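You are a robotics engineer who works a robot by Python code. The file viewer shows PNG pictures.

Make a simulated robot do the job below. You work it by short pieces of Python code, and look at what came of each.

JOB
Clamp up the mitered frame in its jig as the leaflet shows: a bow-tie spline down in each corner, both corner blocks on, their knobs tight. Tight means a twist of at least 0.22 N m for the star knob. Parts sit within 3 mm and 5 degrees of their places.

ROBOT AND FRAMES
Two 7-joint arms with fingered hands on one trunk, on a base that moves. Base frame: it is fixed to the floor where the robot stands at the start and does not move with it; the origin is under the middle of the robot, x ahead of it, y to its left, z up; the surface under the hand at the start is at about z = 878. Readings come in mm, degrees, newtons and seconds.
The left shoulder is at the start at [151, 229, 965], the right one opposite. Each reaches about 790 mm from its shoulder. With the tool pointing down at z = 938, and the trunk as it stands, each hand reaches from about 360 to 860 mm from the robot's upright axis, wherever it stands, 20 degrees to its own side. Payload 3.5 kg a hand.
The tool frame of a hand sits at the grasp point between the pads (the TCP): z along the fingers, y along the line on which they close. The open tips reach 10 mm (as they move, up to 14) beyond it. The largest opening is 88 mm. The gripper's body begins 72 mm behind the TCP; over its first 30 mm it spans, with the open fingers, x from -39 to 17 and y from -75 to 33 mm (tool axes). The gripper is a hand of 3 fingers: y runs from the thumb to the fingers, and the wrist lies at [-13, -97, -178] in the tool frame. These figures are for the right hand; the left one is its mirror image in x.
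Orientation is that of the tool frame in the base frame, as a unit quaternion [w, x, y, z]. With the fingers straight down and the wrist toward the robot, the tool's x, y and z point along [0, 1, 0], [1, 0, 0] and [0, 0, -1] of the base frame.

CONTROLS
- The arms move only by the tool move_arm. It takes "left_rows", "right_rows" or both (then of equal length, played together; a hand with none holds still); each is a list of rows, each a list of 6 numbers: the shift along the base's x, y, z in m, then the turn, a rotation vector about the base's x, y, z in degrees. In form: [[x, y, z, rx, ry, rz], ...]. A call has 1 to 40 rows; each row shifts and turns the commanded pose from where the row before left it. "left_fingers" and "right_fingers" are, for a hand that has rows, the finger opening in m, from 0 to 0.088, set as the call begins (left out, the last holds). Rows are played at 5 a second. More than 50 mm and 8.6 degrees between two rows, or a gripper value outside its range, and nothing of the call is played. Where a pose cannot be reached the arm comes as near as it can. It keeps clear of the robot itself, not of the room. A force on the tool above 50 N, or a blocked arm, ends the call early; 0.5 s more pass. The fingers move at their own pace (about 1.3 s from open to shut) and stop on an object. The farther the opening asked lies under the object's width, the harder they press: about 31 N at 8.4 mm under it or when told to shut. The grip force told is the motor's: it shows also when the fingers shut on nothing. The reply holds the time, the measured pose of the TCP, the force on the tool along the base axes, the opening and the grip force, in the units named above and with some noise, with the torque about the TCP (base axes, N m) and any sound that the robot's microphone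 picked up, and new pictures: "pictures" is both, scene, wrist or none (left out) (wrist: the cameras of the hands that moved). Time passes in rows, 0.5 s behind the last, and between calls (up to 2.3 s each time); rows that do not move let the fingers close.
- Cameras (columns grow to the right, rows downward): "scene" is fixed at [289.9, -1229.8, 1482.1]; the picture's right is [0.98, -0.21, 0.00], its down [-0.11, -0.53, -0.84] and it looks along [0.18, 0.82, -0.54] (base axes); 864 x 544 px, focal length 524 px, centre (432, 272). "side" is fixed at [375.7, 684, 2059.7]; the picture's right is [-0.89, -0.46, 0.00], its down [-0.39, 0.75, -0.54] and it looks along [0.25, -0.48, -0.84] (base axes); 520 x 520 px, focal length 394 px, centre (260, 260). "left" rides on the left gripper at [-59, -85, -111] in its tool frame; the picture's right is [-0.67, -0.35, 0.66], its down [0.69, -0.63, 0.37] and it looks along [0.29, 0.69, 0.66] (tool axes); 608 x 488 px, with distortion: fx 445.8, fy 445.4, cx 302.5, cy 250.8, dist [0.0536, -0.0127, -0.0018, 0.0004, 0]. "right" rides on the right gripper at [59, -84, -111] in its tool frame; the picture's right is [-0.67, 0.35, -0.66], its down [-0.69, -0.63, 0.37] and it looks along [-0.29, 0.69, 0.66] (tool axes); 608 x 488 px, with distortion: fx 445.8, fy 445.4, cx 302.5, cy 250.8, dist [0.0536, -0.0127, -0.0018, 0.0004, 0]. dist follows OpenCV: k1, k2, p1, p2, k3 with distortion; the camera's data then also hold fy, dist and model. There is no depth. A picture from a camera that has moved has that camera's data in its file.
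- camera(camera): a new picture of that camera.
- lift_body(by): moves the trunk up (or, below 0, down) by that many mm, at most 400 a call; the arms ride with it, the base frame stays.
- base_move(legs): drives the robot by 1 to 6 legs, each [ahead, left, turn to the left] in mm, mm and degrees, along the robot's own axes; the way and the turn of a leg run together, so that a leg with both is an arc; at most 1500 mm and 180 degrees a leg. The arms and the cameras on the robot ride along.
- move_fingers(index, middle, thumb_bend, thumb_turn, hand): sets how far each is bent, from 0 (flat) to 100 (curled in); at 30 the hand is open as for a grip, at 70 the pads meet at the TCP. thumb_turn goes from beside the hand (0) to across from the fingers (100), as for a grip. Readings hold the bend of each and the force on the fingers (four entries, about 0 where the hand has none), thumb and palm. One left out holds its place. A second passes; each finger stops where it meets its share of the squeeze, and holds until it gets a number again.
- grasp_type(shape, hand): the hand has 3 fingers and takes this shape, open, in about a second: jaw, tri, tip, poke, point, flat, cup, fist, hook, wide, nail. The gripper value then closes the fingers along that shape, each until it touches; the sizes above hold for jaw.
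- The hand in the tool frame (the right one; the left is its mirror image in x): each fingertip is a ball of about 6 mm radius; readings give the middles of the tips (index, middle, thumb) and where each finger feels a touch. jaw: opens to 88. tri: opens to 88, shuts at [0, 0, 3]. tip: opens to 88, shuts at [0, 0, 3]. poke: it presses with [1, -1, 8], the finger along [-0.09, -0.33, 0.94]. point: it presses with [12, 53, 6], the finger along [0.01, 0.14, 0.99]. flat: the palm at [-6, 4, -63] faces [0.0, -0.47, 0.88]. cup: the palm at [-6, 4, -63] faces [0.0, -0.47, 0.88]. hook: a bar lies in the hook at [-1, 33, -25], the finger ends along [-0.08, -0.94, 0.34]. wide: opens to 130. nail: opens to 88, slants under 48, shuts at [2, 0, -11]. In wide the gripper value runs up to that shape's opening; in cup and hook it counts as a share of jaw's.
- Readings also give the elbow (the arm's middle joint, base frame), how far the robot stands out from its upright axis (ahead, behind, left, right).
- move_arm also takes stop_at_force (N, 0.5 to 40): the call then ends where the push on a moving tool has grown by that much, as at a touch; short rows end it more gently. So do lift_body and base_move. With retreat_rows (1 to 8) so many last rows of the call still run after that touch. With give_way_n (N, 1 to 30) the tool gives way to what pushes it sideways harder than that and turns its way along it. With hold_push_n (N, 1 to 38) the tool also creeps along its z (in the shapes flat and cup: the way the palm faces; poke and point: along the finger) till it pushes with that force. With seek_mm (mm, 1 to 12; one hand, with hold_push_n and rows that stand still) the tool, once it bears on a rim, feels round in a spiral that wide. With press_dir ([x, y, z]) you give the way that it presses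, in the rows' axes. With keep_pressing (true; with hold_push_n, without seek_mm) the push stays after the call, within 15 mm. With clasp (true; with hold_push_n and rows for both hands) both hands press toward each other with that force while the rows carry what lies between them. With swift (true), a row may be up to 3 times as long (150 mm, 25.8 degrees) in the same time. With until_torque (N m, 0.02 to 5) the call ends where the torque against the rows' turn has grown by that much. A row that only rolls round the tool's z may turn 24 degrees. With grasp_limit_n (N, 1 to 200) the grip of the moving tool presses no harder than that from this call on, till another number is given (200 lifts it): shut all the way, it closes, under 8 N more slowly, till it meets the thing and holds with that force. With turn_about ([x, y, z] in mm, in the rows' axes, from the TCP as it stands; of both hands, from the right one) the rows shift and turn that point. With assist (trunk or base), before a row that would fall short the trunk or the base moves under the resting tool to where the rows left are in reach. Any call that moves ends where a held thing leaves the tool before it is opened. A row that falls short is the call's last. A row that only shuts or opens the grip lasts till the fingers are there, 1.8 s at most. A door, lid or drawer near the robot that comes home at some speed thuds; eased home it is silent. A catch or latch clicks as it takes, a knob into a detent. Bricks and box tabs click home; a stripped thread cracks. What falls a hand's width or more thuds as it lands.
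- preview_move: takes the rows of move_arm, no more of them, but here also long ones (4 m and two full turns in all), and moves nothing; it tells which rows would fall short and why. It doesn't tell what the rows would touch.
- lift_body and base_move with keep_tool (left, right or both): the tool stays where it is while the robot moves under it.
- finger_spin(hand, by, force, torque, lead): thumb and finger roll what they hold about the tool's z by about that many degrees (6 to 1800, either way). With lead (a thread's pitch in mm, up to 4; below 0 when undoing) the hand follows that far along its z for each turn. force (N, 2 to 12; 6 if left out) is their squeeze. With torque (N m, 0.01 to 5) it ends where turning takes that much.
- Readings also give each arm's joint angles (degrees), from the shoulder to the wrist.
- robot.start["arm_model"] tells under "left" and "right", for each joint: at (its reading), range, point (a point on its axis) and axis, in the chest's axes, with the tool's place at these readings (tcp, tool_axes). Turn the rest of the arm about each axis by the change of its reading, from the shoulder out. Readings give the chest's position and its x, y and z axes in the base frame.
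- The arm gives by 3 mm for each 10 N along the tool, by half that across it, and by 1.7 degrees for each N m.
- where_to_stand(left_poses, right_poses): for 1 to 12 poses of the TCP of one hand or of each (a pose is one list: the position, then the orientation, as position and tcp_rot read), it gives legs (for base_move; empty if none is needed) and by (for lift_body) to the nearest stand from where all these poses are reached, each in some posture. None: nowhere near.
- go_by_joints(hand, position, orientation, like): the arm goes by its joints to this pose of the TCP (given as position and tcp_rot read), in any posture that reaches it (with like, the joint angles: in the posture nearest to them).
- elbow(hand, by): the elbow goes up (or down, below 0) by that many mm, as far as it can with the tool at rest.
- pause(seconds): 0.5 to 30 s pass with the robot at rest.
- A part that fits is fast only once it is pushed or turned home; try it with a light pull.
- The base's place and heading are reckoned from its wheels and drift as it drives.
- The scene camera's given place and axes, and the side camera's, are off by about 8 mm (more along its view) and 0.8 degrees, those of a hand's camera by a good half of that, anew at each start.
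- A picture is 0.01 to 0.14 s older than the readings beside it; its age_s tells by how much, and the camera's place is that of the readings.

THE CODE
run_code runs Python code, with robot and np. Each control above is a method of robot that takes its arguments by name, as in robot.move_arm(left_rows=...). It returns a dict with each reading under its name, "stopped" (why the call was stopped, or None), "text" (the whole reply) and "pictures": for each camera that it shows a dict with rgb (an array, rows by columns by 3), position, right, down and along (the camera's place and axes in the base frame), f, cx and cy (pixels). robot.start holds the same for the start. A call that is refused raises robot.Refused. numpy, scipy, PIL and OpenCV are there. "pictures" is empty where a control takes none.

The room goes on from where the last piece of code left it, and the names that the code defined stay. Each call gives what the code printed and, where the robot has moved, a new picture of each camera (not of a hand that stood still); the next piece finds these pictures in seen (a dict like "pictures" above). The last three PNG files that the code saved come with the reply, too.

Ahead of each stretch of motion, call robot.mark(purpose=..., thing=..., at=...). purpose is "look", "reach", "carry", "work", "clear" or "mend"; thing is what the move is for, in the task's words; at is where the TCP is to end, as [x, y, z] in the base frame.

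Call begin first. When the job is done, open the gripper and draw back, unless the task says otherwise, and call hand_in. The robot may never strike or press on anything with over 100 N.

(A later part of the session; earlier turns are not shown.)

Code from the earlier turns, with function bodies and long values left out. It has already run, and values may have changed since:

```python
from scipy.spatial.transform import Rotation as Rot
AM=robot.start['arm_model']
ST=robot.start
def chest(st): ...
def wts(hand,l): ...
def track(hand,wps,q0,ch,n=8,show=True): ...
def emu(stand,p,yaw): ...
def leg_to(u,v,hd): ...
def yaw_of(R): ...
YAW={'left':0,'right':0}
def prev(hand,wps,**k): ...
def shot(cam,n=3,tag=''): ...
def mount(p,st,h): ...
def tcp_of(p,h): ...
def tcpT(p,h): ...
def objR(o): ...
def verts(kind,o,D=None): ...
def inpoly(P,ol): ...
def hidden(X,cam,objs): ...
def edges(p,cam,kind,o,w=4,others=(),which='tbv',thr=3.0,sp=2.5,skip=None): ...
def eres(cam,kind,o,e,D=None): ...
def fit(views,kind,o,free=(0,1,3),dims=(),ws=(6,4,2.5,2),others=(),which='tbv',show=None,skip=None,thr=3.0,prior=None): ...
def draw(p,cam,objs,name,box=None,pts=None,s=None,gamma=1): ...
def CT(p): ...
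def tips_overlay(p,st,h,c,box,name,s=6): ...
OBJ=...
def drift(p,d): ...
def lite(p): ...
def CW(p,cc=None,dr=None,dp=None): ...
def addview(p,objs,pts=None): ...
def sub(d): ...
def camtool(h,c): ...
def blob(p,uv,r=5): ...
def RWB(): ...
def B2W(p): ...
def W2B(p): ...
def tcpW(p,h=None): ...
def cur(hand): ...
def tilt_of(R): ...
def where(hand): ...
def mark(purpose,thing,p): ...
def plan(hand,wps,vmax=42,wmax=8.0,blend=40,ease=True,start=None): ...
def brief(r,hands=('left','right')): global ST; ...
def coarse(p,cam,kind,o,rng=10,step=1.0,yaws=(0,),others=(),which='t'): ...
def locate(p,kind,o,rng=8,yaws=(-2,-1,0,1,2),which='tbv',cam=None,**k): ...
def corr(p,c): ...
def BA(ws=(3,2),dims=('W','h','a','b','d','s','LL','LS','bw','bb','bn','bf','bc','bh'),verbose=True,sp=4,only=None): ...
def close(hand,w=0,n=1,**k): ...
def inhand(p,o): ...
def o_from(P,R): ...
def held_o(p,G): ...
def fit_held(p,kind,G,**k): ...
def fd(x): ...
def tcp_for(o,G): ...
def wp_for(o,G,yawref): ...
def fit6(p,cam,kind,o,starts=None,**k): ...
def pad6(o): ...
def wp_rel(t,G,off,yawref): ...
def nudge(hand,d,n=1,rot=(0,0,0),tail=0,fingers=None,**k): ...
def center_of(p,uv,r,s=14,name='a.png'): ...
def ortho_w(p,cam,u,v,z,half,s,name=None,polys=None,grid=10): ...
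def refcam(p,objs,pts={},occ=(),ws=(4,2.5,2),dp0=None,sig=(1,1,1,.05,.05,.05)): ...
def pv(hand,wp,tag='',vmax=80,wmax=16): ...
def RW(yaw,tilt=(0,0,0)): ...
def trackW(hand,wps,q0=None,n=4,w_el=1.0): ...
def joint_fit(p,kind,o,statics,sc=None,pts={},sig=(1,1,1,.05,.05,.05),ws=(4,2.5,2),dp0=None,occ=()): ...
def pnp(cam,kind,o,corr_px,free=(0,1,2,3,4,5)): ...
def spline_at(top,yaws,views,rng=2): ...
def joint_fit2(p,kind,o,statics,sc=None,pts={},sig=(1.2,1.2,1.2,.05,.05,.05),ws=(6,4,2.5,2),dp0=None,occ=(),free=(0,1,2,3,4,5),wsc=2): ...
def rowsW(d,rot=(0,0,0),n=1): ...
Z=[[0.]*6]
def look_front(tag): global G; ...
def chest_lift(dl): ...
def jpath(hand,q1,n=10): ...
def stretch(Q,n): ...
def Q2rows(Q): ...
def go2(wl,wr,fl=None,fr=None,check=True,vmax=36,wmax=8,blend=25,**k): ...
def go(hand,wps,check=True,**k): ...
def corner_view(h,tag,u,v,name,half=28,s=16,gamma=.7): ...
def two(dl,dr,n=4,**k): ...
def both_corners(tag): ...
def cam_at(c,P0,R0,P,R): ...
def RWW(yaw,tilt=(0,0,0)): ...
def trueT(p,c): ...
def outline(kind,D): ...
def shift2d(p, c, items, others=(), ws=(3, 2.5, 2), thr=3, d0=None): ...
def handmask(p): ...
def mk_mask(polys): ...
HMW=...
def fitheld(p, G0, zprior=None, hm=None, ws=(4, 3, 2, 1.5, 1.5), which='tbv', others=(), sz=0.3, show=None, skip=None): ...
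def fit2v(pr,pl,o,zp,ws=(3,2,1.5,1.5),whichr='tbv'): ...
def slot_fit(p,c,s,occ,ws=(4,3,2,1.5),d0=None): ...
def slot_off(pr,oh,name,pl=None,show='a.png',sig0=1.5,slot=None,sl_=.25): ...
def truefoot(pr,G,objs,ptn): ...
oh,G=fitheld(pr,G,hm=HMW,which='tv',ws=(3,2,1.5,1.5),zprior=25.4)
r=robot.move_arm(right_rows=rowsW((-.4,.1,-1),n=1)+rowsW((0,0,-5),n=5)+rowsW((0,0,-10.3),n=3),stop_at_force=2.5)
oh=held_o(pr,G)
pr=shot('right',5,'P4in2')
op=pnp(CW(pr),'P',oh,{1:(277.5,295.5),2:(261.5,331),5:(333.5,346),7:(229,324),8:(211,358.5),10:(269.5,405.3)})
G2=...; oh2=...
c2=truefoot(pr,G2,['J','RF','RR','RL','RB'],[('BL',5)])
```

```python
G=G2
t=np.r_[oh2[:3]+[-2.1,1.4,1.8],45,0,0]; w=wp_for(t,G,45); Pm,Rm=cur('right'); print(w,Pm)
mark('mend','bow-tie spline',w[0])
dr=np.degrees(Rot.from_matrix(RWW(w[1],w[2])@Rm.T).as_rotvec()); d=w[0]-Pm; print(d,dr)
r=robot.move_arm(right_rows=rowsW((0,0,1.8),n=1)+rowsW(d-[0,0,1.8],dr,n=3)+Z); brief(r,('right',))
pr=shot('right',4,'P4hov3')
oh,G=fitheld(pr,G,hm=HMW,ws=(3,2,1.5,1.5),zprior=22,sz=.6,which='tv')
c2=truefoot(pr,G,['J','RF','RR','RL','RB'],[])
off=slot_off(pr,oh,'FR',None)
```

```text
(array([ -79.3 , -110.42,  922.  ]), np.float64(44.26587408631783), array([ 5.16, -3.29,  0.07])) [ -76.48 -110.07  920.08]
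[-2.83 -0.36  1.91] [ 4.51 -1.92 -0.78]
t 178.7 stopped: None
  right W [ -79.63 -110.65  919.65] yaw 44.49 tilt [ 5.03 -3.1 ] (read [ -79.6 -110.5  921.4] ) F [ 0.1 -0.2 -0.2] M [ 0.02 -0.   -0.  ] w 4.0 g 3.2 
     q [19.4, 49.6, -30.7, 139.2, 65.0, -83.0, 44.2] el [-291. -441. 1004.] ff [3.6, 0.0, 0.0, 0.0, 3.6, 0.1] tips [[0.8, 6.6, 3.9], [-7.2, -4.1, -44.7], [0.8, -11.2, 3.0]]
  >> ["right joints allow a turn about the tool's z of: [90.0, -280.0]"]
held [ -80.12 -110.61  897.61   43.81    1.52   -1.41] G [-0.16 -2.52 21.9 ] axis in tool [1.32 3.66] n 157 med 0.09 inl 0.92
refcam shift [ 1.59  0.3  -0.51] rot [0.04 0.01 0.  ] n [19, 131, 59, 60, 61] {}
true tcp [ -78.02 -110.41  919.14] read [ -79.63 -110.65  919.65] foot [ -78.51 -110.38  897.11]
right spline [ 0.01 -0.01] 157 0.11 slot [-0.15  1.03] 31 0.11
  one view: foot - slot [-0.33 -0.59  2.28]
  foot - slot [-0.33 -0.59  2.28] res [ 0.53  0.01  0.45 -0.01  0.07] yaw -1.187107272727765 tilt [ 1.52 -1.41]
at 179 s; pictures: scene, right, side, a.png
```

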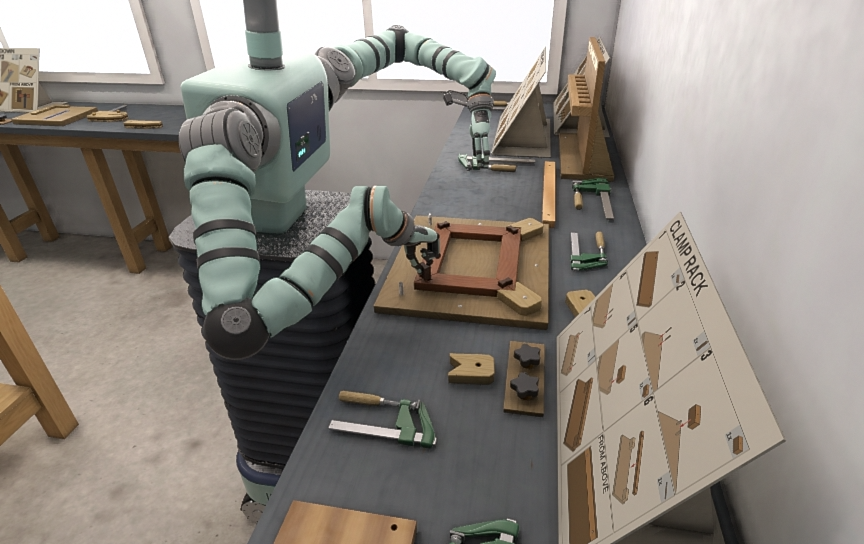

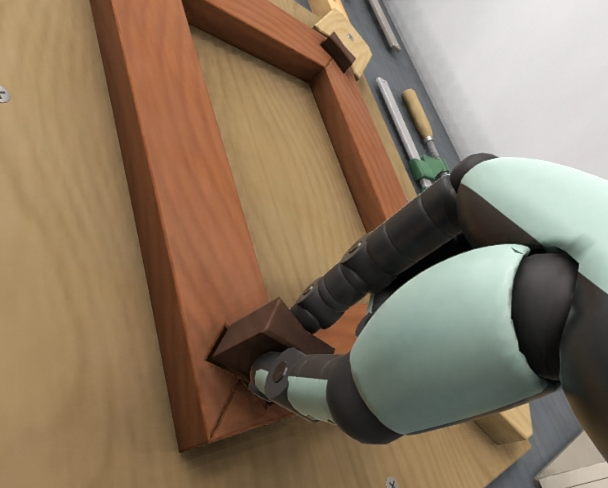

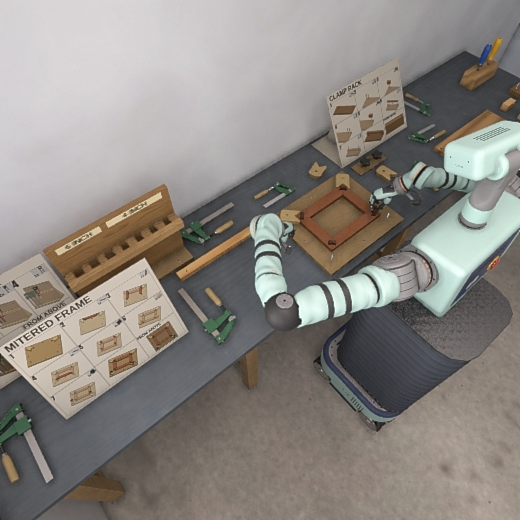

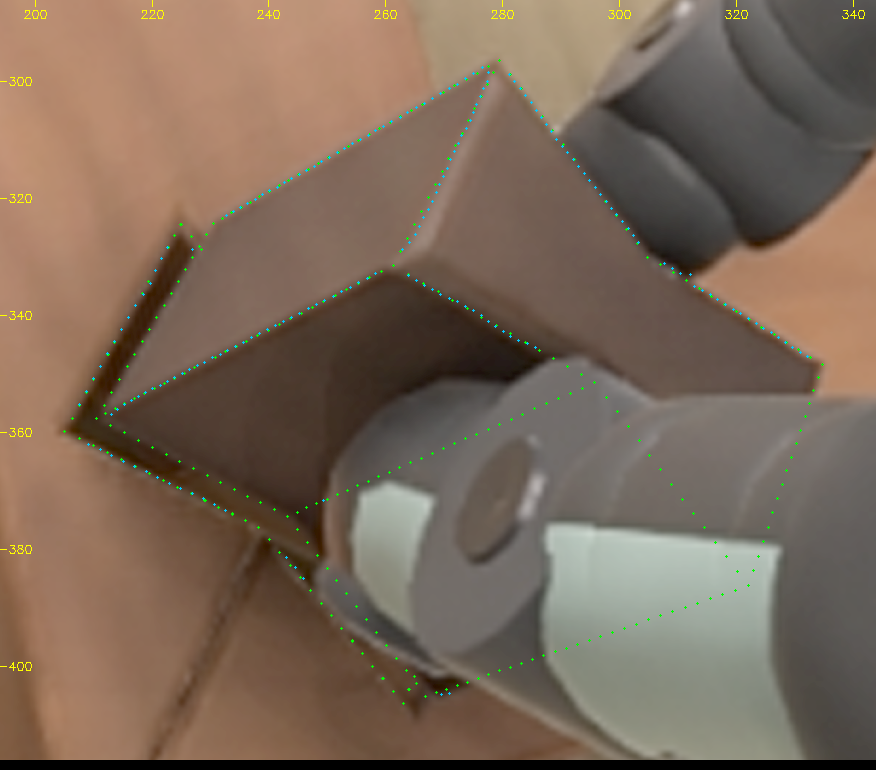

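```python
mark('carry','bow-tie spline',(-79,-110,908))
t=np.r_[oh[:3]+[-.5,.4,-.8],44.9,.15,-.15]; w=wp_for(t,G,45); Pm,Rm=tcpW(pr)
dr=np.degrees(Rot.from_matrix(RWW(w[1],w[2])@Rm.T).as_rotvec()); d=w[0]-Pm; print(d,dr)
r=robot.move_arm(right_rows=rowsW(d,dr,n=2)+Z); brief(r,('right',))
pr=shot('right',4,'P4hov4')
oh,G=fitheld(pr,G,hm=HMW,ws=(3,2,1.5,1.5),zprior=22,sz=.6,which='tv')
c2=truefoot(pr,G,['J','RF','RR','RL','RB'],[])
off=slot_off(pr,oh,'FR',None)
```

```text
[-0.02  0.95 -0.82] [-1.38  1.25  1.09]
t 179.4 stopped: None
  right W [ -79.64 -107.57  919.54] yaw 45.37 tilt [ 4.   -1.73] (read [ -78.5 -108.8  920.5] ) F [-0.5 -0.6  0.1] M [ 0.01  0.   -0.01] w 4.0 g 3.3 
     q [21.3, 49.7, -31.9, 138.6, 67.1, -84.9, 45.1] el [-280. -438. 1006.] ff [3.5, 0.0, 0.0, 0.1, 3.6, 0.1] tips [[0.8, 6.6, 3.9], [-7.2, -4.1, -44.7], [0.8, -11.2, 3.0]]
  >> ["right joints allow a turn about the tool's z of: [80.0, -280.0]"]
held [ -80.51 -107.85  897.44   44.68    0.6    -0.25] G [-0.19 -2.38 21.99] axis in tool [1.34 3.46] n 158 med 0.09 inl 0.91
refcam shift [ 1.2  -0.02 -2.01] rot [-0.02  0.09  0.04] n [16, 113, 56, 57, 60] {}
true tcp [ -78.26 -107.61  917.7 ] read [ -79.64 -107.57  919.54] foot [ -79.09 -107.89  895.6 ]
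right spline [ 0.01 -0.01] 157 0.1 slot [-0.24 -0.7 ] 18 0.33
  one view: foot - slot [-1.98  1.81  1.01]
  foot - slot [-1.98  1.81  1.01] res [-0.31 -0.22 -0.29 -0.02 -0.05] yaw -0.31555943718653623 tilt [ 0.6  -0.25]
at 179 s; pictures: scene, side, a.png
```

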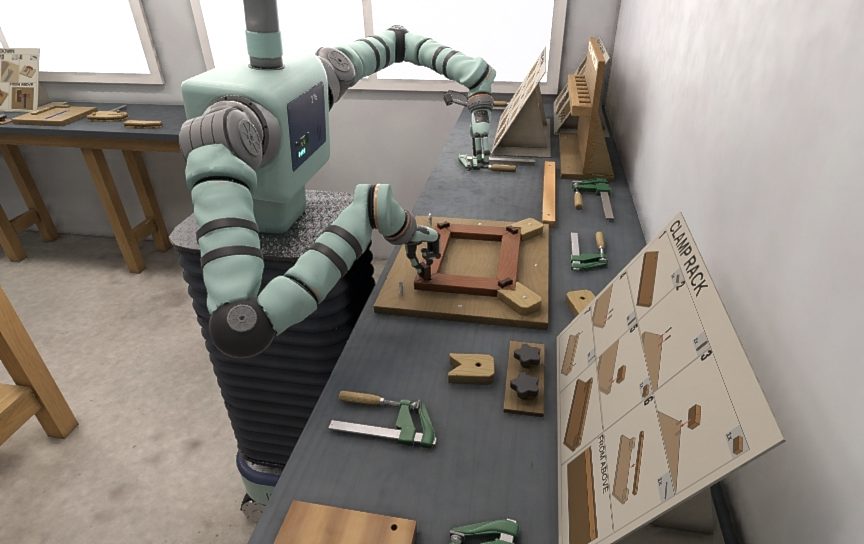

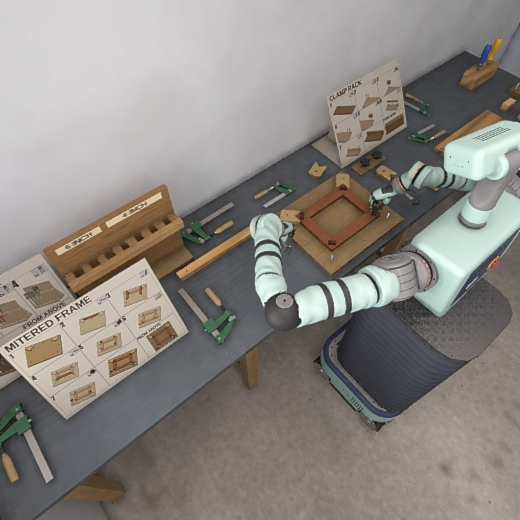

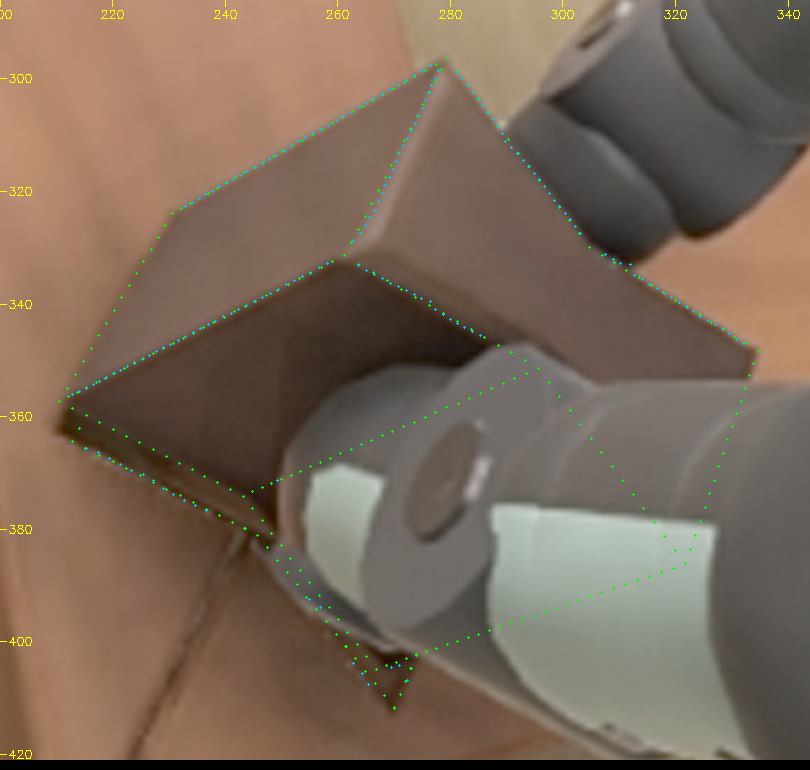

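```python
nudge('right',(.8,-1.5,0),n=2,tail=1)
pr=shot('right',4,'P4hov5')
oh,G=fitheld(pr,G,hm=HMW,ws=(3,2,1.5,1.5),zprior=22,sz=.6,which='tv')
c2=truefoot(pr,G,['J','RF','RR','RL','RB'],[])
off=slot_off(pr,oh,'FR',None)
```

```text
t 180.1 stopped: None
  right W [ -77.39 -109.52  920.53] yaw 45.44 tilt [ 3.94 -1.74] (read [ -77.5 -109.2  921.6] ) F [-0.5  0.1  0.4] M [ 0.01 -0.03  0.03] w 4.0 g 3.5 
     q [21.5, 49.8, -31.7, 138.4, 67.4, -84.6, 44.8] el [-277. -440. 1006.] ff [3.5, 0.0, 0.0, 0.0, 3.6, 0.0] tips [[0.8, 6.6, 3.9], [-7.2, -4.1, -44.7], [0.8, -11.2, 3.0]]
  >> ["right joints allow a turn about the tool's z of: [80.0, -280.0]"]
held [ -78.37 -109.88  898.49   44.78    0.44   -0.11] G [-0.14 -2.49 21.93] axis in tool [1.29 3.63] n 159 med 0.09 inl 0.91
refcam shift [ 0.64  0.49 -1.65] rot [0.   0.04 0.02] n [17, 130, 61, 53, 59] {}
true tcp [ -76.67 -109.07  918.94] read [ -77.39 -109.52  920.53] foot [ -77.64 -109.43  896.89]
right spline [ 0.01 -0.01] 158 0.11 slot [ 0.18 -0.33] 38 0.3
  one view: foot - slot [0.35 0.23 2.29]
  foot - slot [0.35 0.23 2.29] res [-0.19  0.07 -0.13  0.01 -0.02] yaw -0.2182502964448645 tilt [ 0.44 -0.11]
at 180 s; pictures: scene, side, a.png
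```

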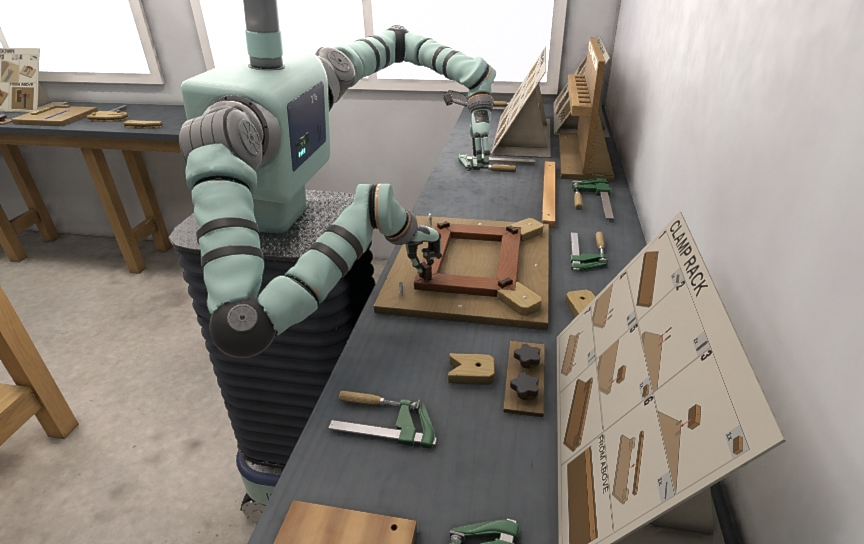

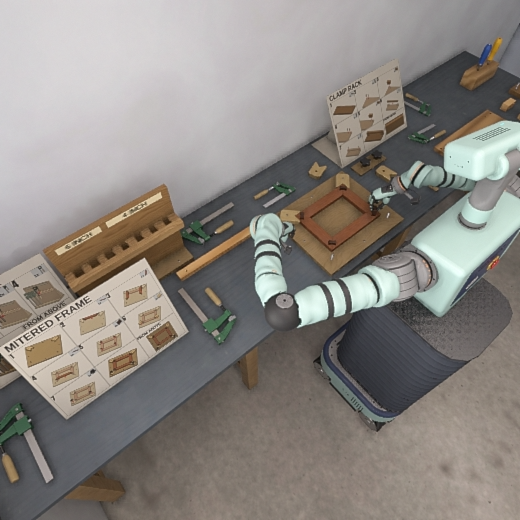

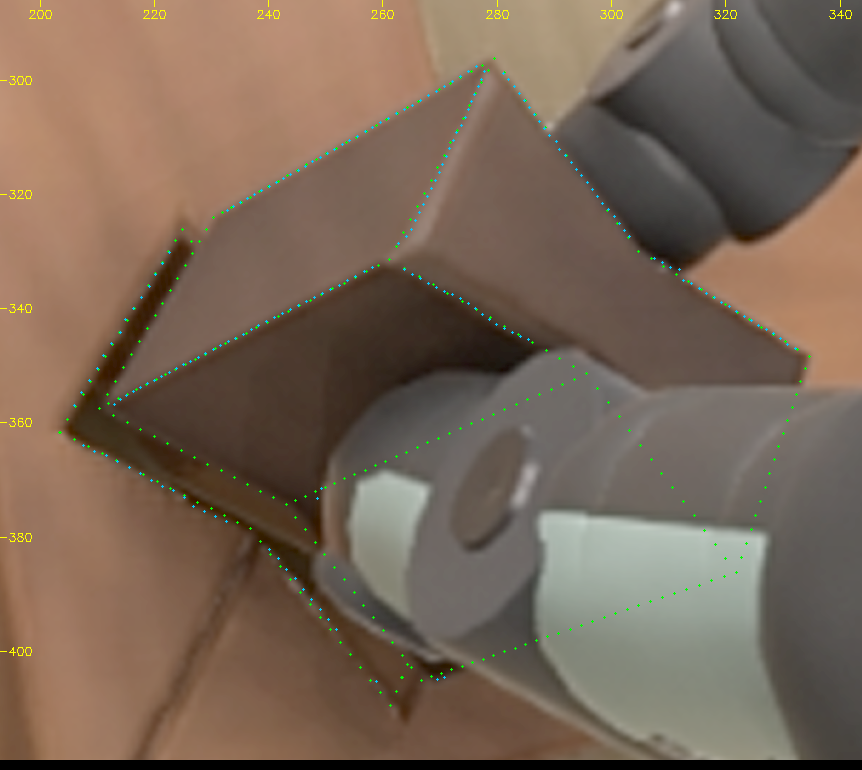

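```python
nudge('right',(-.7,-.3,-1.7),n=2,tail=1)
pr=shot('right',4,'P4hov6')
oh,G=fitheld(pr,G,hm=HMW,ws=(3,2,1.5,1.5),zprior=22,sz=.6,which='tv')
c2=truefoot(pr,G,['J','RF','RR','RL','RB'],[])
off=slot_off(pr,oh,'FR',None)
```

```text
t 180.8 stopped: None
  right W [ -79.34 -111.77  917.4 ] yaw 45.26 tilt [ 3.95 -1.73] (read [ -78.2 -111.1  919.1] ) F [-0.1  1.3  0. ] M [ 0.01  0.   -0.03] w 4.0 g 2.9 
     q [20.9, 49.9, -31.6, 138.3, 67.0, -84.1, 44.3] el [-283. -439. 1009.] ff [3.7, 0.1, 0.0, 0.0, 3.6, 0.0] tips [[0.8, 6.6, 3.9], [-7.2, -4.1, -44.7], [0.8, -11.2, 3.0]]
  >> ["right joints allow a turn about the tool's z of: [90.0, -280.0]"]
held [ -80.49 -112.18  895.5    44.57    0.43   -0.02] G [-0.06 -2.64 21.78] axis in tool [1.26 3.7 ] n 159 med 0.10 inl 0.92
refcam shift [ 1.48  1.24 -0.63] rot [ 0.04  0.01 -0.04] n [15, 114, 42, 52, 60] {}
true tcp [ -77.85 -110.53  916.77] read [ -79.34 -111.77  917.4 ] foot [ -79.01 -110.96  894.87]
right spline [ 0.01 -0.01] 159 0.11 slot [0.92 1.46] 21 0.09
  one view: foot - slot [-0.61 -1.05  0.43]
  foot - slot [-0.61 -1.05  0.43] res [0.59 0.76 0.62 0.06 0.1 ] yaw -0.4344984753384651 tilt [ 0.43 -0.02]
at 181 s; pictures: scene, side, a.png
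```

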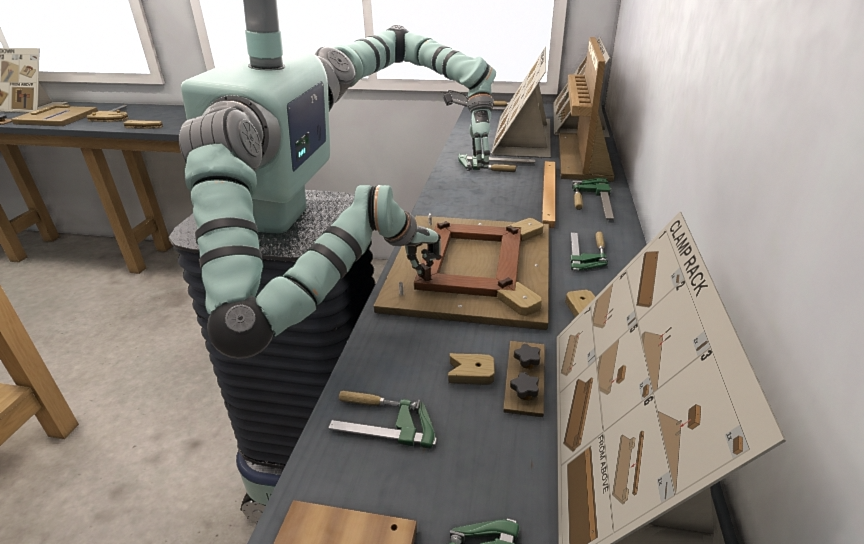

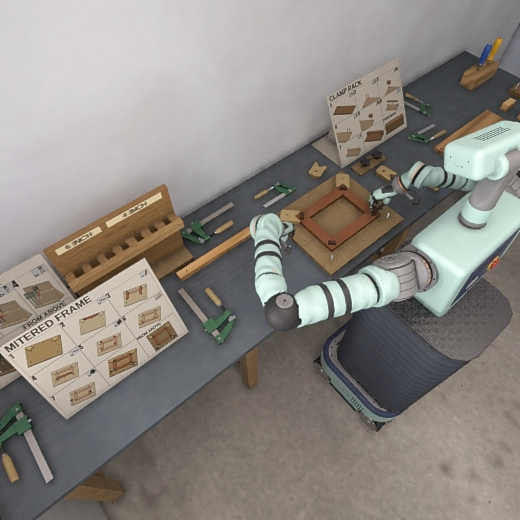

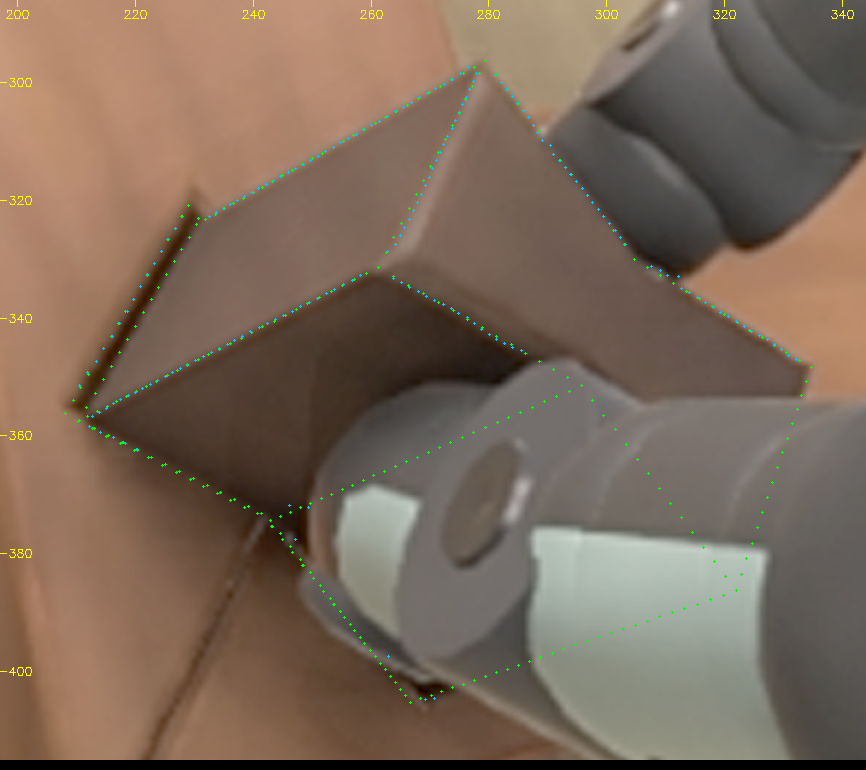

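```python
r=robot.move_arm(right_rows=rowsW((.35,1.0,0),n=2)+rowsW((0,0,-3),n=5),stop_at_force=2); brief(r,('right',))
pr=shot('right',4,'P4hov7')
oh,G=fitheld(pr,G,hm=HMW,ws=(3,2,1.5,1.5),zprior=22,sz=.6,which='tv')
c2=truefoot(pr,G,['J','RF','RR','RL','RB'],[])
draw(pr,CW(pr),[('P',oh)],'a.png',box=(180,270,350,430),s=6,gamma=.6)
```

```text
t 182.4 stopped: None
  right W [ -78.7  -110.13  915.43] yaw 45.24 tilt [ 3.98 -1.68] (read [ -79.  -109.   915.8] ) F [ 0.9 -1.   1.6] M [0.02 0.02 0.01] w 4.7 g 3.0 
     q [20.7, 49.6, -31.9, 138.0, 66.4, -83.9, 44.0] el [-283. -439. 1006.] ff [4.0, 0.1, 0.0, 0.0, 4.1, 0.0] tips [[0.8, 6.6, 3.9], [-7.2, -4.1, -44.7], [0.4, -10.8, 1.8]]
  >> ["right joints allow a turn about the tool's z of: [90.0, -280.0]"]
held [ -79.36 -110.03  893.8    45.35    1.9     1.61] G [-0.06 -1.91 21.56] axis in tool [-0.88  3.79] n 153 med 0.10 inl 0.96
refcam shift [ 1.43  0.82 -1.56] rot [ 0.08  0.03 -0.08] n [16, 128, 46, 51, 60] {}
true tcp [ -77.24 -109.32  913.89] read [ -78.7  -110.13  915.43] foot [ -77.9  -109.25  892.26]
at 182 s; pictures: scene, side, a.png
```

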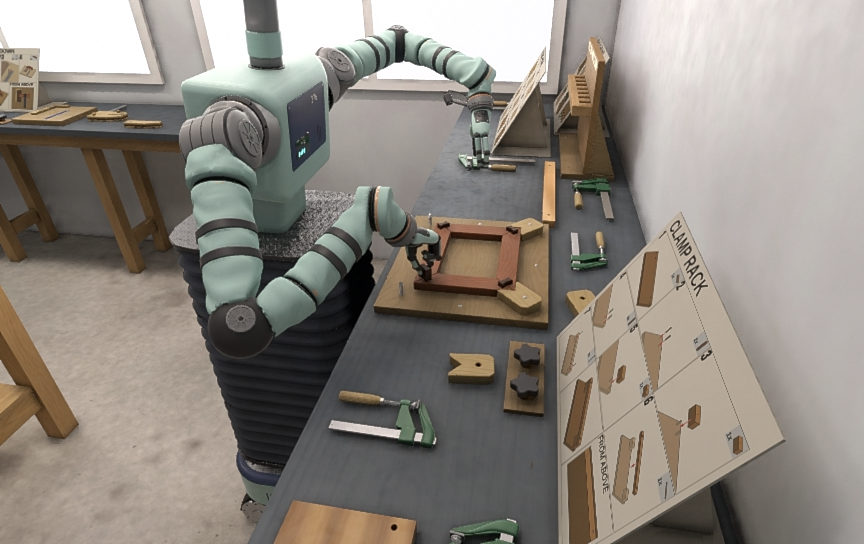

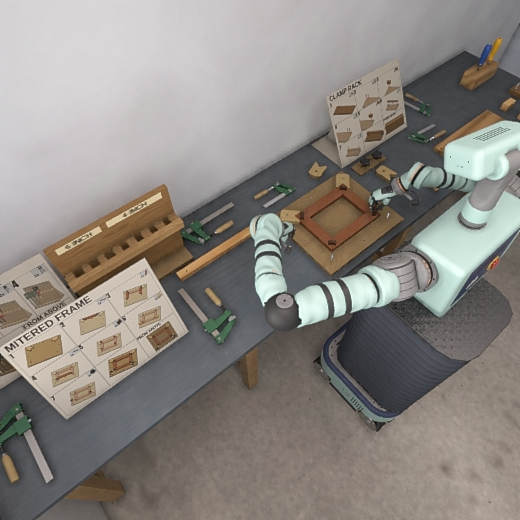

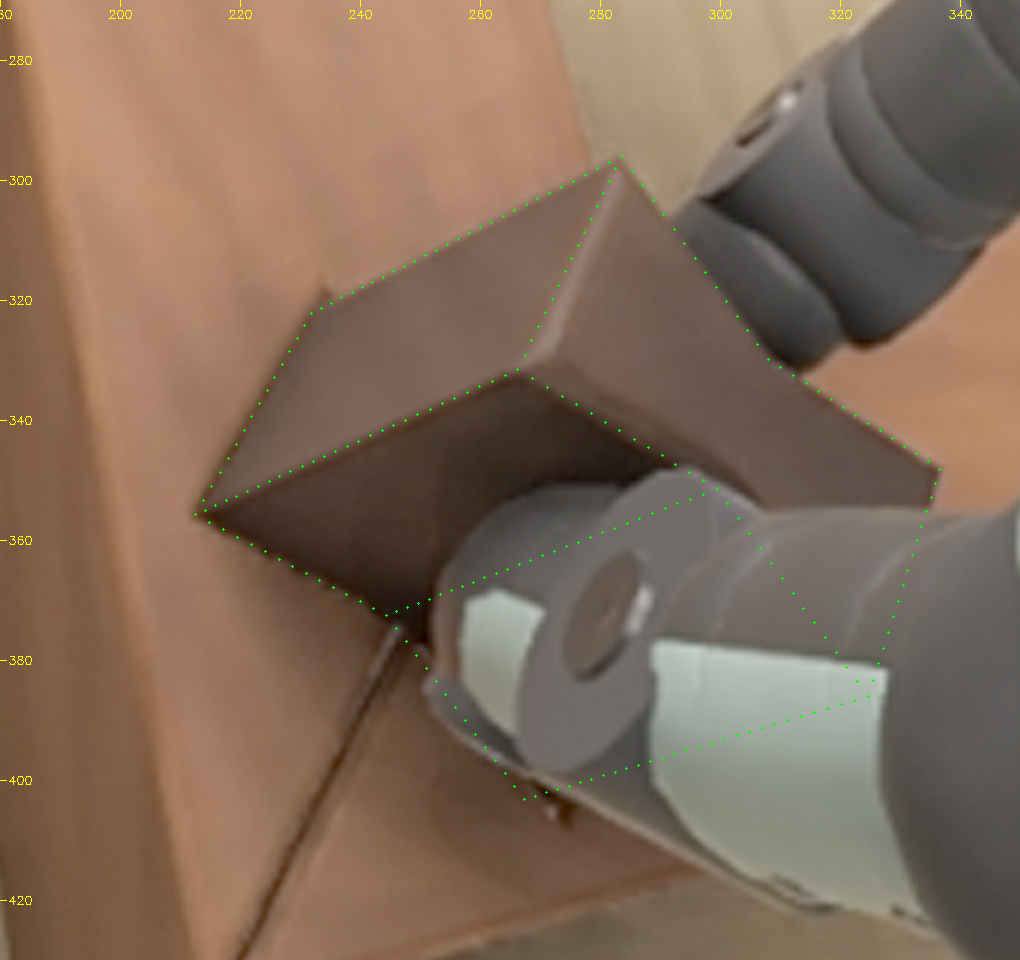

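```python
r=robot.move_arm(right_rows=rowsW((.6,-.6,0),n=1)+Z+rowsW((0,0,-3),n=4)+rowsW((0,0,-4.5),n=3),stop_at_force=2.5); brief(r,('right',))
pr=shot('right',4,'P4in3')
oh,G=fitheld(pr,G,hm=HMW,ws=(4,3,2,1.5,1.5),zprior=21.6,sz=.6,which='t')
c2=truefoot(pr,G,['J','RF','RR','RL','RB'],[])
draw(pr,CW(pr),[('P',oh)],'a.png',box=(180,270,350,430),s=6,gamma=.6)
```

```text
t 184.6 stopped: None
  right W [ -78.88 -108.68  908.49] yaw 45.43 tilt [ 3.99 -1.75] (read [ -77.3 -110.2  908.5] ) F [ 0.5 -0.3 -0.1] M [-0.01 -0.    0.  ] w 4.8 g 2.9 
     q [19.9, 49.2, -32.3, 137.2, 65.1, -82.8, 42.8] el [-289. -439. 1003.] ff [3.8, 0.0, 0.1, 0.1, 4.1, 0.1] tips [[0.8, 6.6, 3.9], [-7.2, -4.1, -44.7], [0.4, -10.8, 1.8]]
  >> ["right joints allow a turn about the tool's z of: [90.0, -280.0]"]
held [ -80.09 -108.73  887.08   46.25    1.28    1.8 ] G [ 0.26 -2.41 21.31] axis in tool [-0.64  4.42] n 84 med 0.12 inl 0.95
refcam shift [ 2.31  0.11 -1.97] rot [-0.05  0.08  0.05] n [14, 105, 39, 45, 60] {}
true tcp [ -76.41 -108.58  906.67] read [ -78.88 -108.68  908.49] foot [ -77.59 -108.61  885.26]
at 185 s; pictures: scene, right, side, a.png
```

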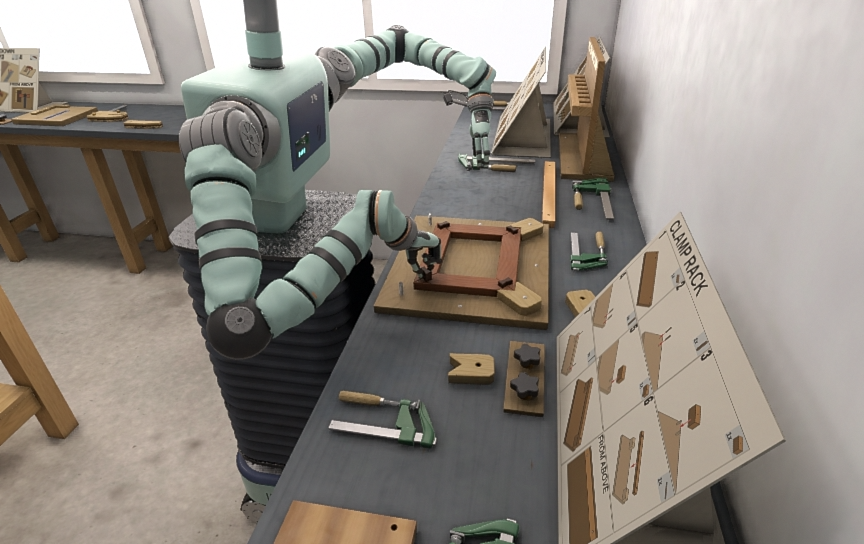

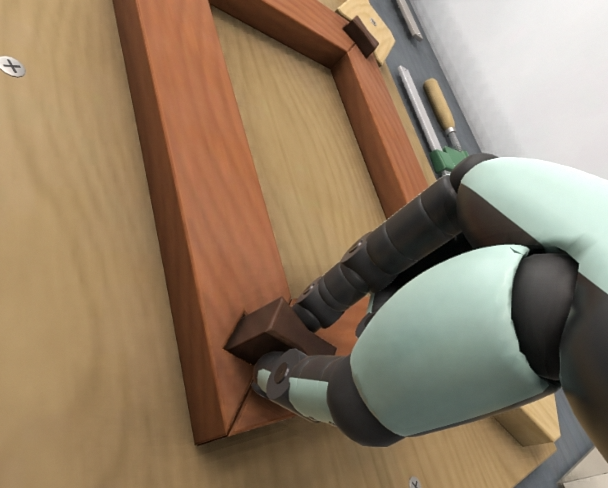

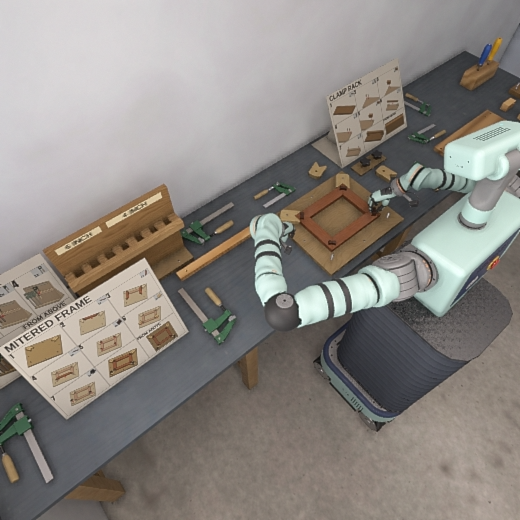

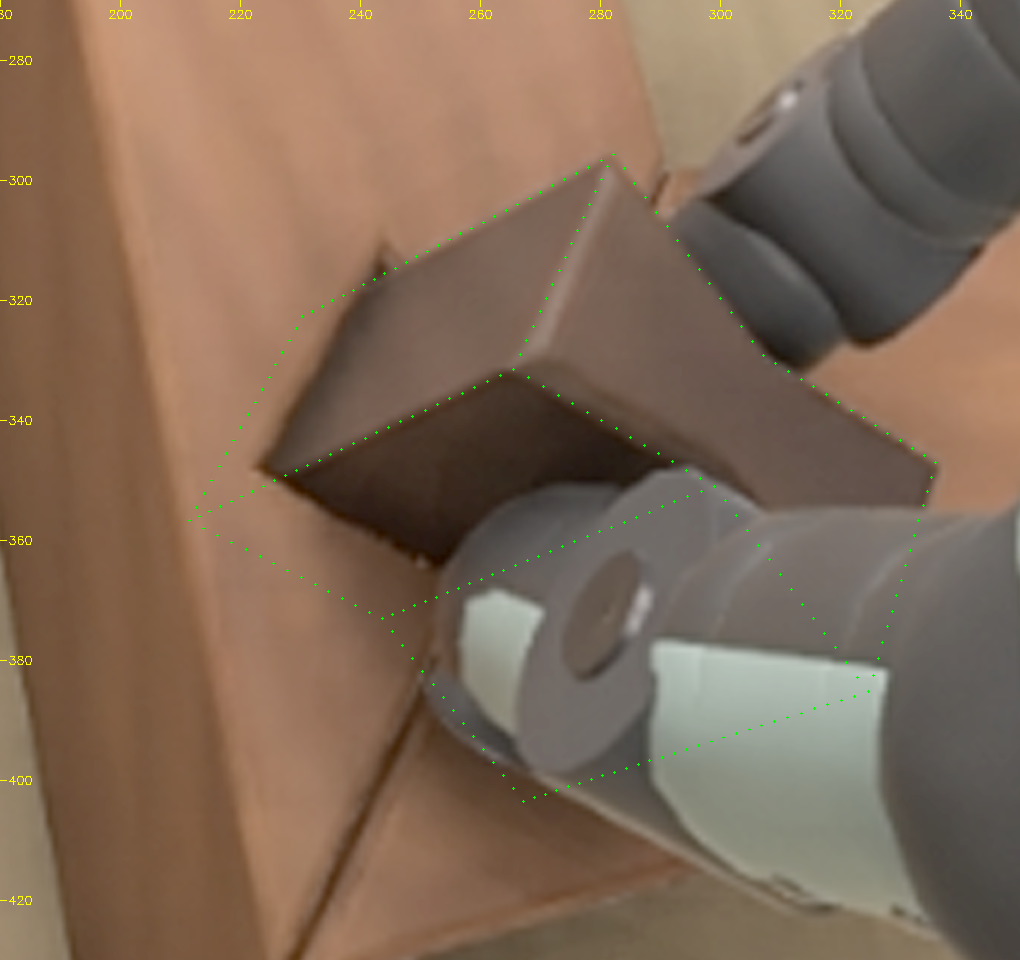

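```python
mark('clear','bow-tie spline',(-78.5,-109.5,918))
r=robot.move_arm(right_rows=Z+rowsW((0,0,11),n=2),right_fingers=.028); brief(r,('right',))
pr=shot('right',4,'P4rel'); ps=shot('scene',4,'P4relS')
o1=np.array([-78.6,-109.8,878,45.]); OBJ['Q4']=('P',o1)
c2=refcam(pr,['J','RF','RR','RL','RB'],{},occ=[OBJ['Q2'],OBJ['Q3'],('P',o1)],ws=(5,3,2))
draw(pr,c2,[('P',o1),OBJ['RF'],OBJ['RR']],'a.png',box=(160,280,340,460),s=6,gamma=.6)
```

```text
t 186.6 stopped: None
  right W [ -76.52 -109.74  917.36] yaw 45.32 tilt [ 3.98 -1.75] (read [ -77.2 -110.1  919. ] ) F [0.4 0.4 1.4] M [-0.02  0.01  0.02] w 28.3 g 0.2 
     q [21.3, 49.8, -32.0, 138.0, 66.9, -84.1, 44.4] el [-278. -439. 1007.] ff [0.1, 0.1, 0.1, 0.0, 0.0, 0.0] tips [[0.0, 21.4, 2.5], [-7.7, -3.5, -40.2], [-0.6, -21.5, 3.2]]
  >> ["right joints allow a turn about the tool's z of: [90.0, -280.0]"]
refcam shift [ 0.67  0.63 -1.  ] rot [-0.    0.01 -0.05] n [26, 142, 72, 50, 58] {}
at 187 s; pictures: scene, right, side, a.png
```

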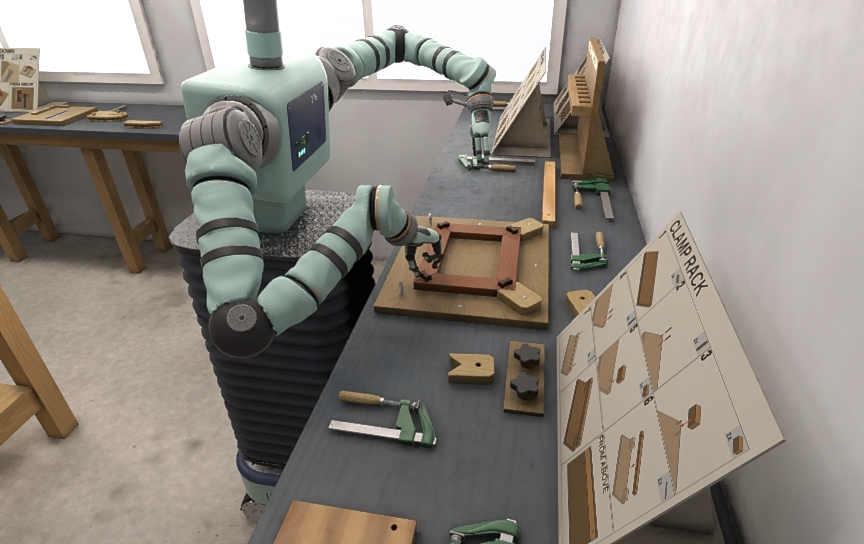

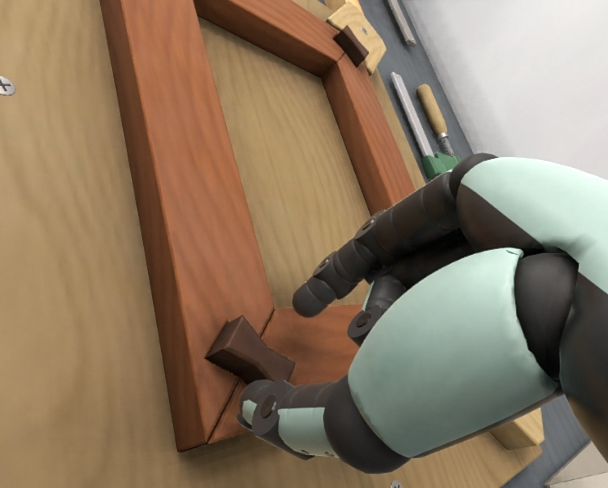

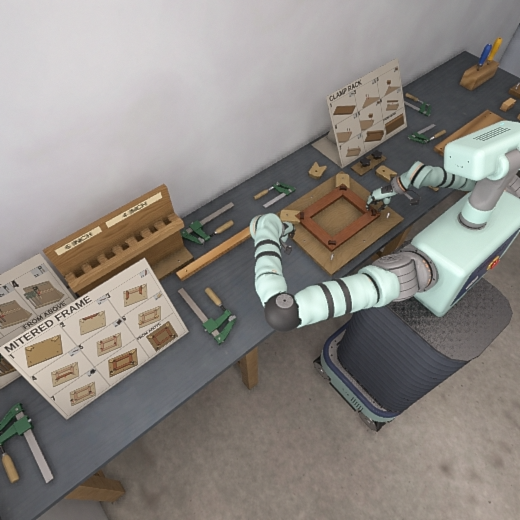

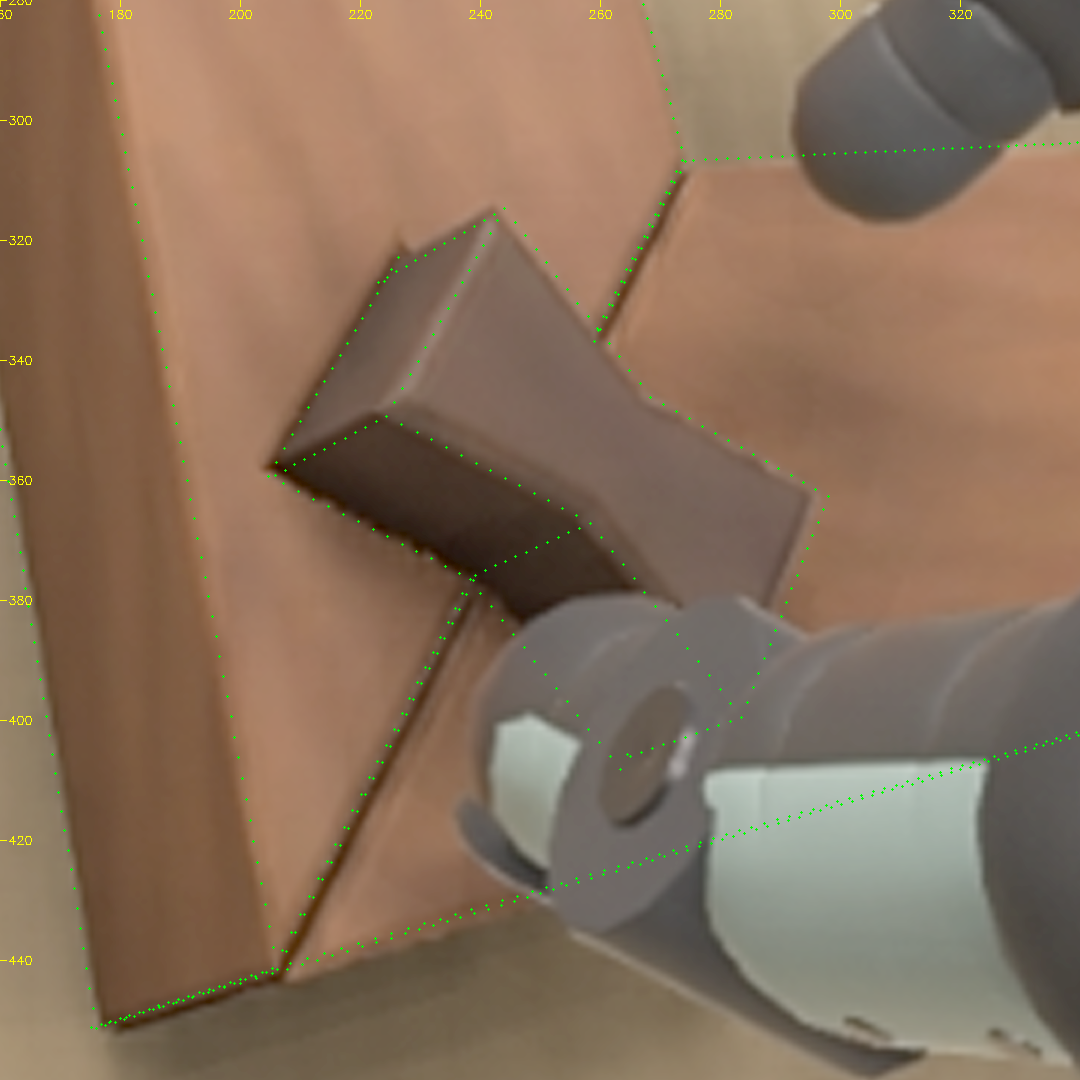

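```python
Pm,Rm=cur('right'); YAW['right']=45.3; t0=tilt_of(Rm); print(t0)
def tl(yaw,a,b=0):
    # a: lean about the pinch line (tool y), b: about tool x
    y=np.radians(yaw); return tuple(a*np.array([np.cos(y),np.sin(y),0])+b*np.array([-np.sin(y),np.cos(y),0]))
print('shoulder',[np.round(B2W(chest(ST)[0]+chest(ST)[1]@np.array(AM['right']['point'][k]))) for k in (0,1)])
for a in (0,-15,15):
    print('lean',a)
    trackW('right',[((-77,-110,950),45),((52,-327,930),96,tl(96,a)),((52,-327,875),96,tl(96,a)),((52,-327,940),96,tl(96,a)),((-120,-150,940),-45,tl(-45,a)),((-120,-150,893),-45,tl(-45,a))],n=6)
    pv('right',[(Pm+[0,0,25],45,t0),((52,-327,930),96,tl(96,a)),((52,-327,875),96,tl(96,a)),((52,-327,940),96,tl(96,a)),((-120,-150,940),-45,tl(-45,a)),((-120,-150,893),-45,tl(-45,a))],vmax=60,wmax=12)
```

```text
[ 3.98 -1.75  0.05]
shoulder [array([-393., -159., 1195.]), array([-384., -226., 1197.])]
lean 0
    [  52. -327.  930.   96.   -0.    0.    0.] [  40.   55.  -19.   74.  136. -117.  -42.] worst 0.0 j5max 136 el [-218. -444. 1076.]
    [  52. -327.  875.   96.   -0.    0.    0.] [  37.   50.  -17.   69.  129. -114.  -50.] worst 0.0 j5max 135 el [-220. -429. 1049.]
    [  52. -327.  940.   96.   -0.    0.    0.] [  41.   56.  -18.   75.  137. -119.  -41.] worst 0.0 j5max 137 el [-217. -446. 1079.]
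    [-120. -150.  940.  -45.    0.    0.    0.] [  -2.  -21.  -28.  141.   -7. -141.   84.] worst 4.5 j5max 120 el [-405. -107.  917.]
    [-120. -150.  893.  -45.    0.    0.    0.] [ -10.  -18.  -28.  137.  -12. -125.   81.] worst 0.0 j5max 0 el [-440. -119.  915.]
 18 right hand would fall short: row 14, 15, 16, 17, 18 (row 14: joint 4 at its end (1 is at the shoulder); short by 9.0 mm and 5.0 degrees; another posture of the arm reaches the last pose; with assist the robot looks for a place from which the rows are in reach)
lean -15
    [  52.   -327.    930.     96.      1.57  -14.92    0.  ] [  29.   55.   -8.   87.  126. -104.  -54.] worst 0.0 j5max 126 el [-260. -457. 1051.]
    [  52.   -327.    875.     96.      1.57  -14.92    0.  ] [ 28.  55. -16.  82. 123. -93. -65.] worst 0.0 j5max 125 el [-265. -457. 1047.]
    [  52.   -327.    940.     96.      1.57  -14.92    0.  ] [  29.   55.   -7.   87.  126. -106.  -52.] worst 0.0 j5max 126 el [-258. -456. 1052.]
    [-120.   -150.    940.    -45.    -10.61   10.61    0.  ] [ 144.    6. -143.  133.  109.  -47.  172.] worst 0.1 j5max 112 el [-177.  -75. 1401.]
    [-120.   -150.    893.    -45.    -10.61   10.61    0.  ] [ 139.   -5. -147.  127.  109.  -41.  172.] worst 6.2 j5max 109 el [-172.  -38. 1355.]
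 19 right hand would fall short: row 17, 18, 19 (row 17: joint 4, 7 at its end (1 is at the shoulder); short by 8.0 mm and 5.0 degrees; the last pose is in reach with the trunk moved by 50.0 mm; with assist the robot looks for a place from which the rows are in re
lean 15
    [  52.   -327.    930.     96.     -1.57   14.92    0.  ] [  52.   52.  -30.   57.  149. -132.  -32.] worst 0.0 j5max 149 el [-174. -419. 1099.]
    [  52.   -327.    875.     96.     -1.57   14.92    0.  ] [  49.   46.  -26.   50.  139. -130.  -40.] worst 0.0 j5max 147 el [-172. -398. 1071.]
    [  52.   -327.    940.     96.     -1.57   14.92    0.  ] [  53.   53.  -31.   58.  150. -132.  -31.] worst 0.0 j5max 150 el [-174. -422. 1105.]
    [-120.   -150.    940.    -45.     10.61  -10.61    0.  ] [ -12.  -23.  -29.  144.  -14. -119.   77.] worst 20.7 j5max 130 el [-443.  -95.  926.]
    [-120.   -150.    893.    -45.     10.61  -10.61    0.  ] [ -20.  -17.  -27.  143.  -11. -104.   76.] worst 13.2 j5max 0 el [-486. -121.  924.]
 19 right hand would fall short: row 15, 16, 17, 18, 19 (row 15: joint 4 at its end (1 is at the shoulder); short by 14.0 mm and 8.0 degrees; the last pose is in reach with the trunk moved by 50.0 mm; with assist the robot looks for a place from which the rows are
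at 187 s; pictures: scene, side
```

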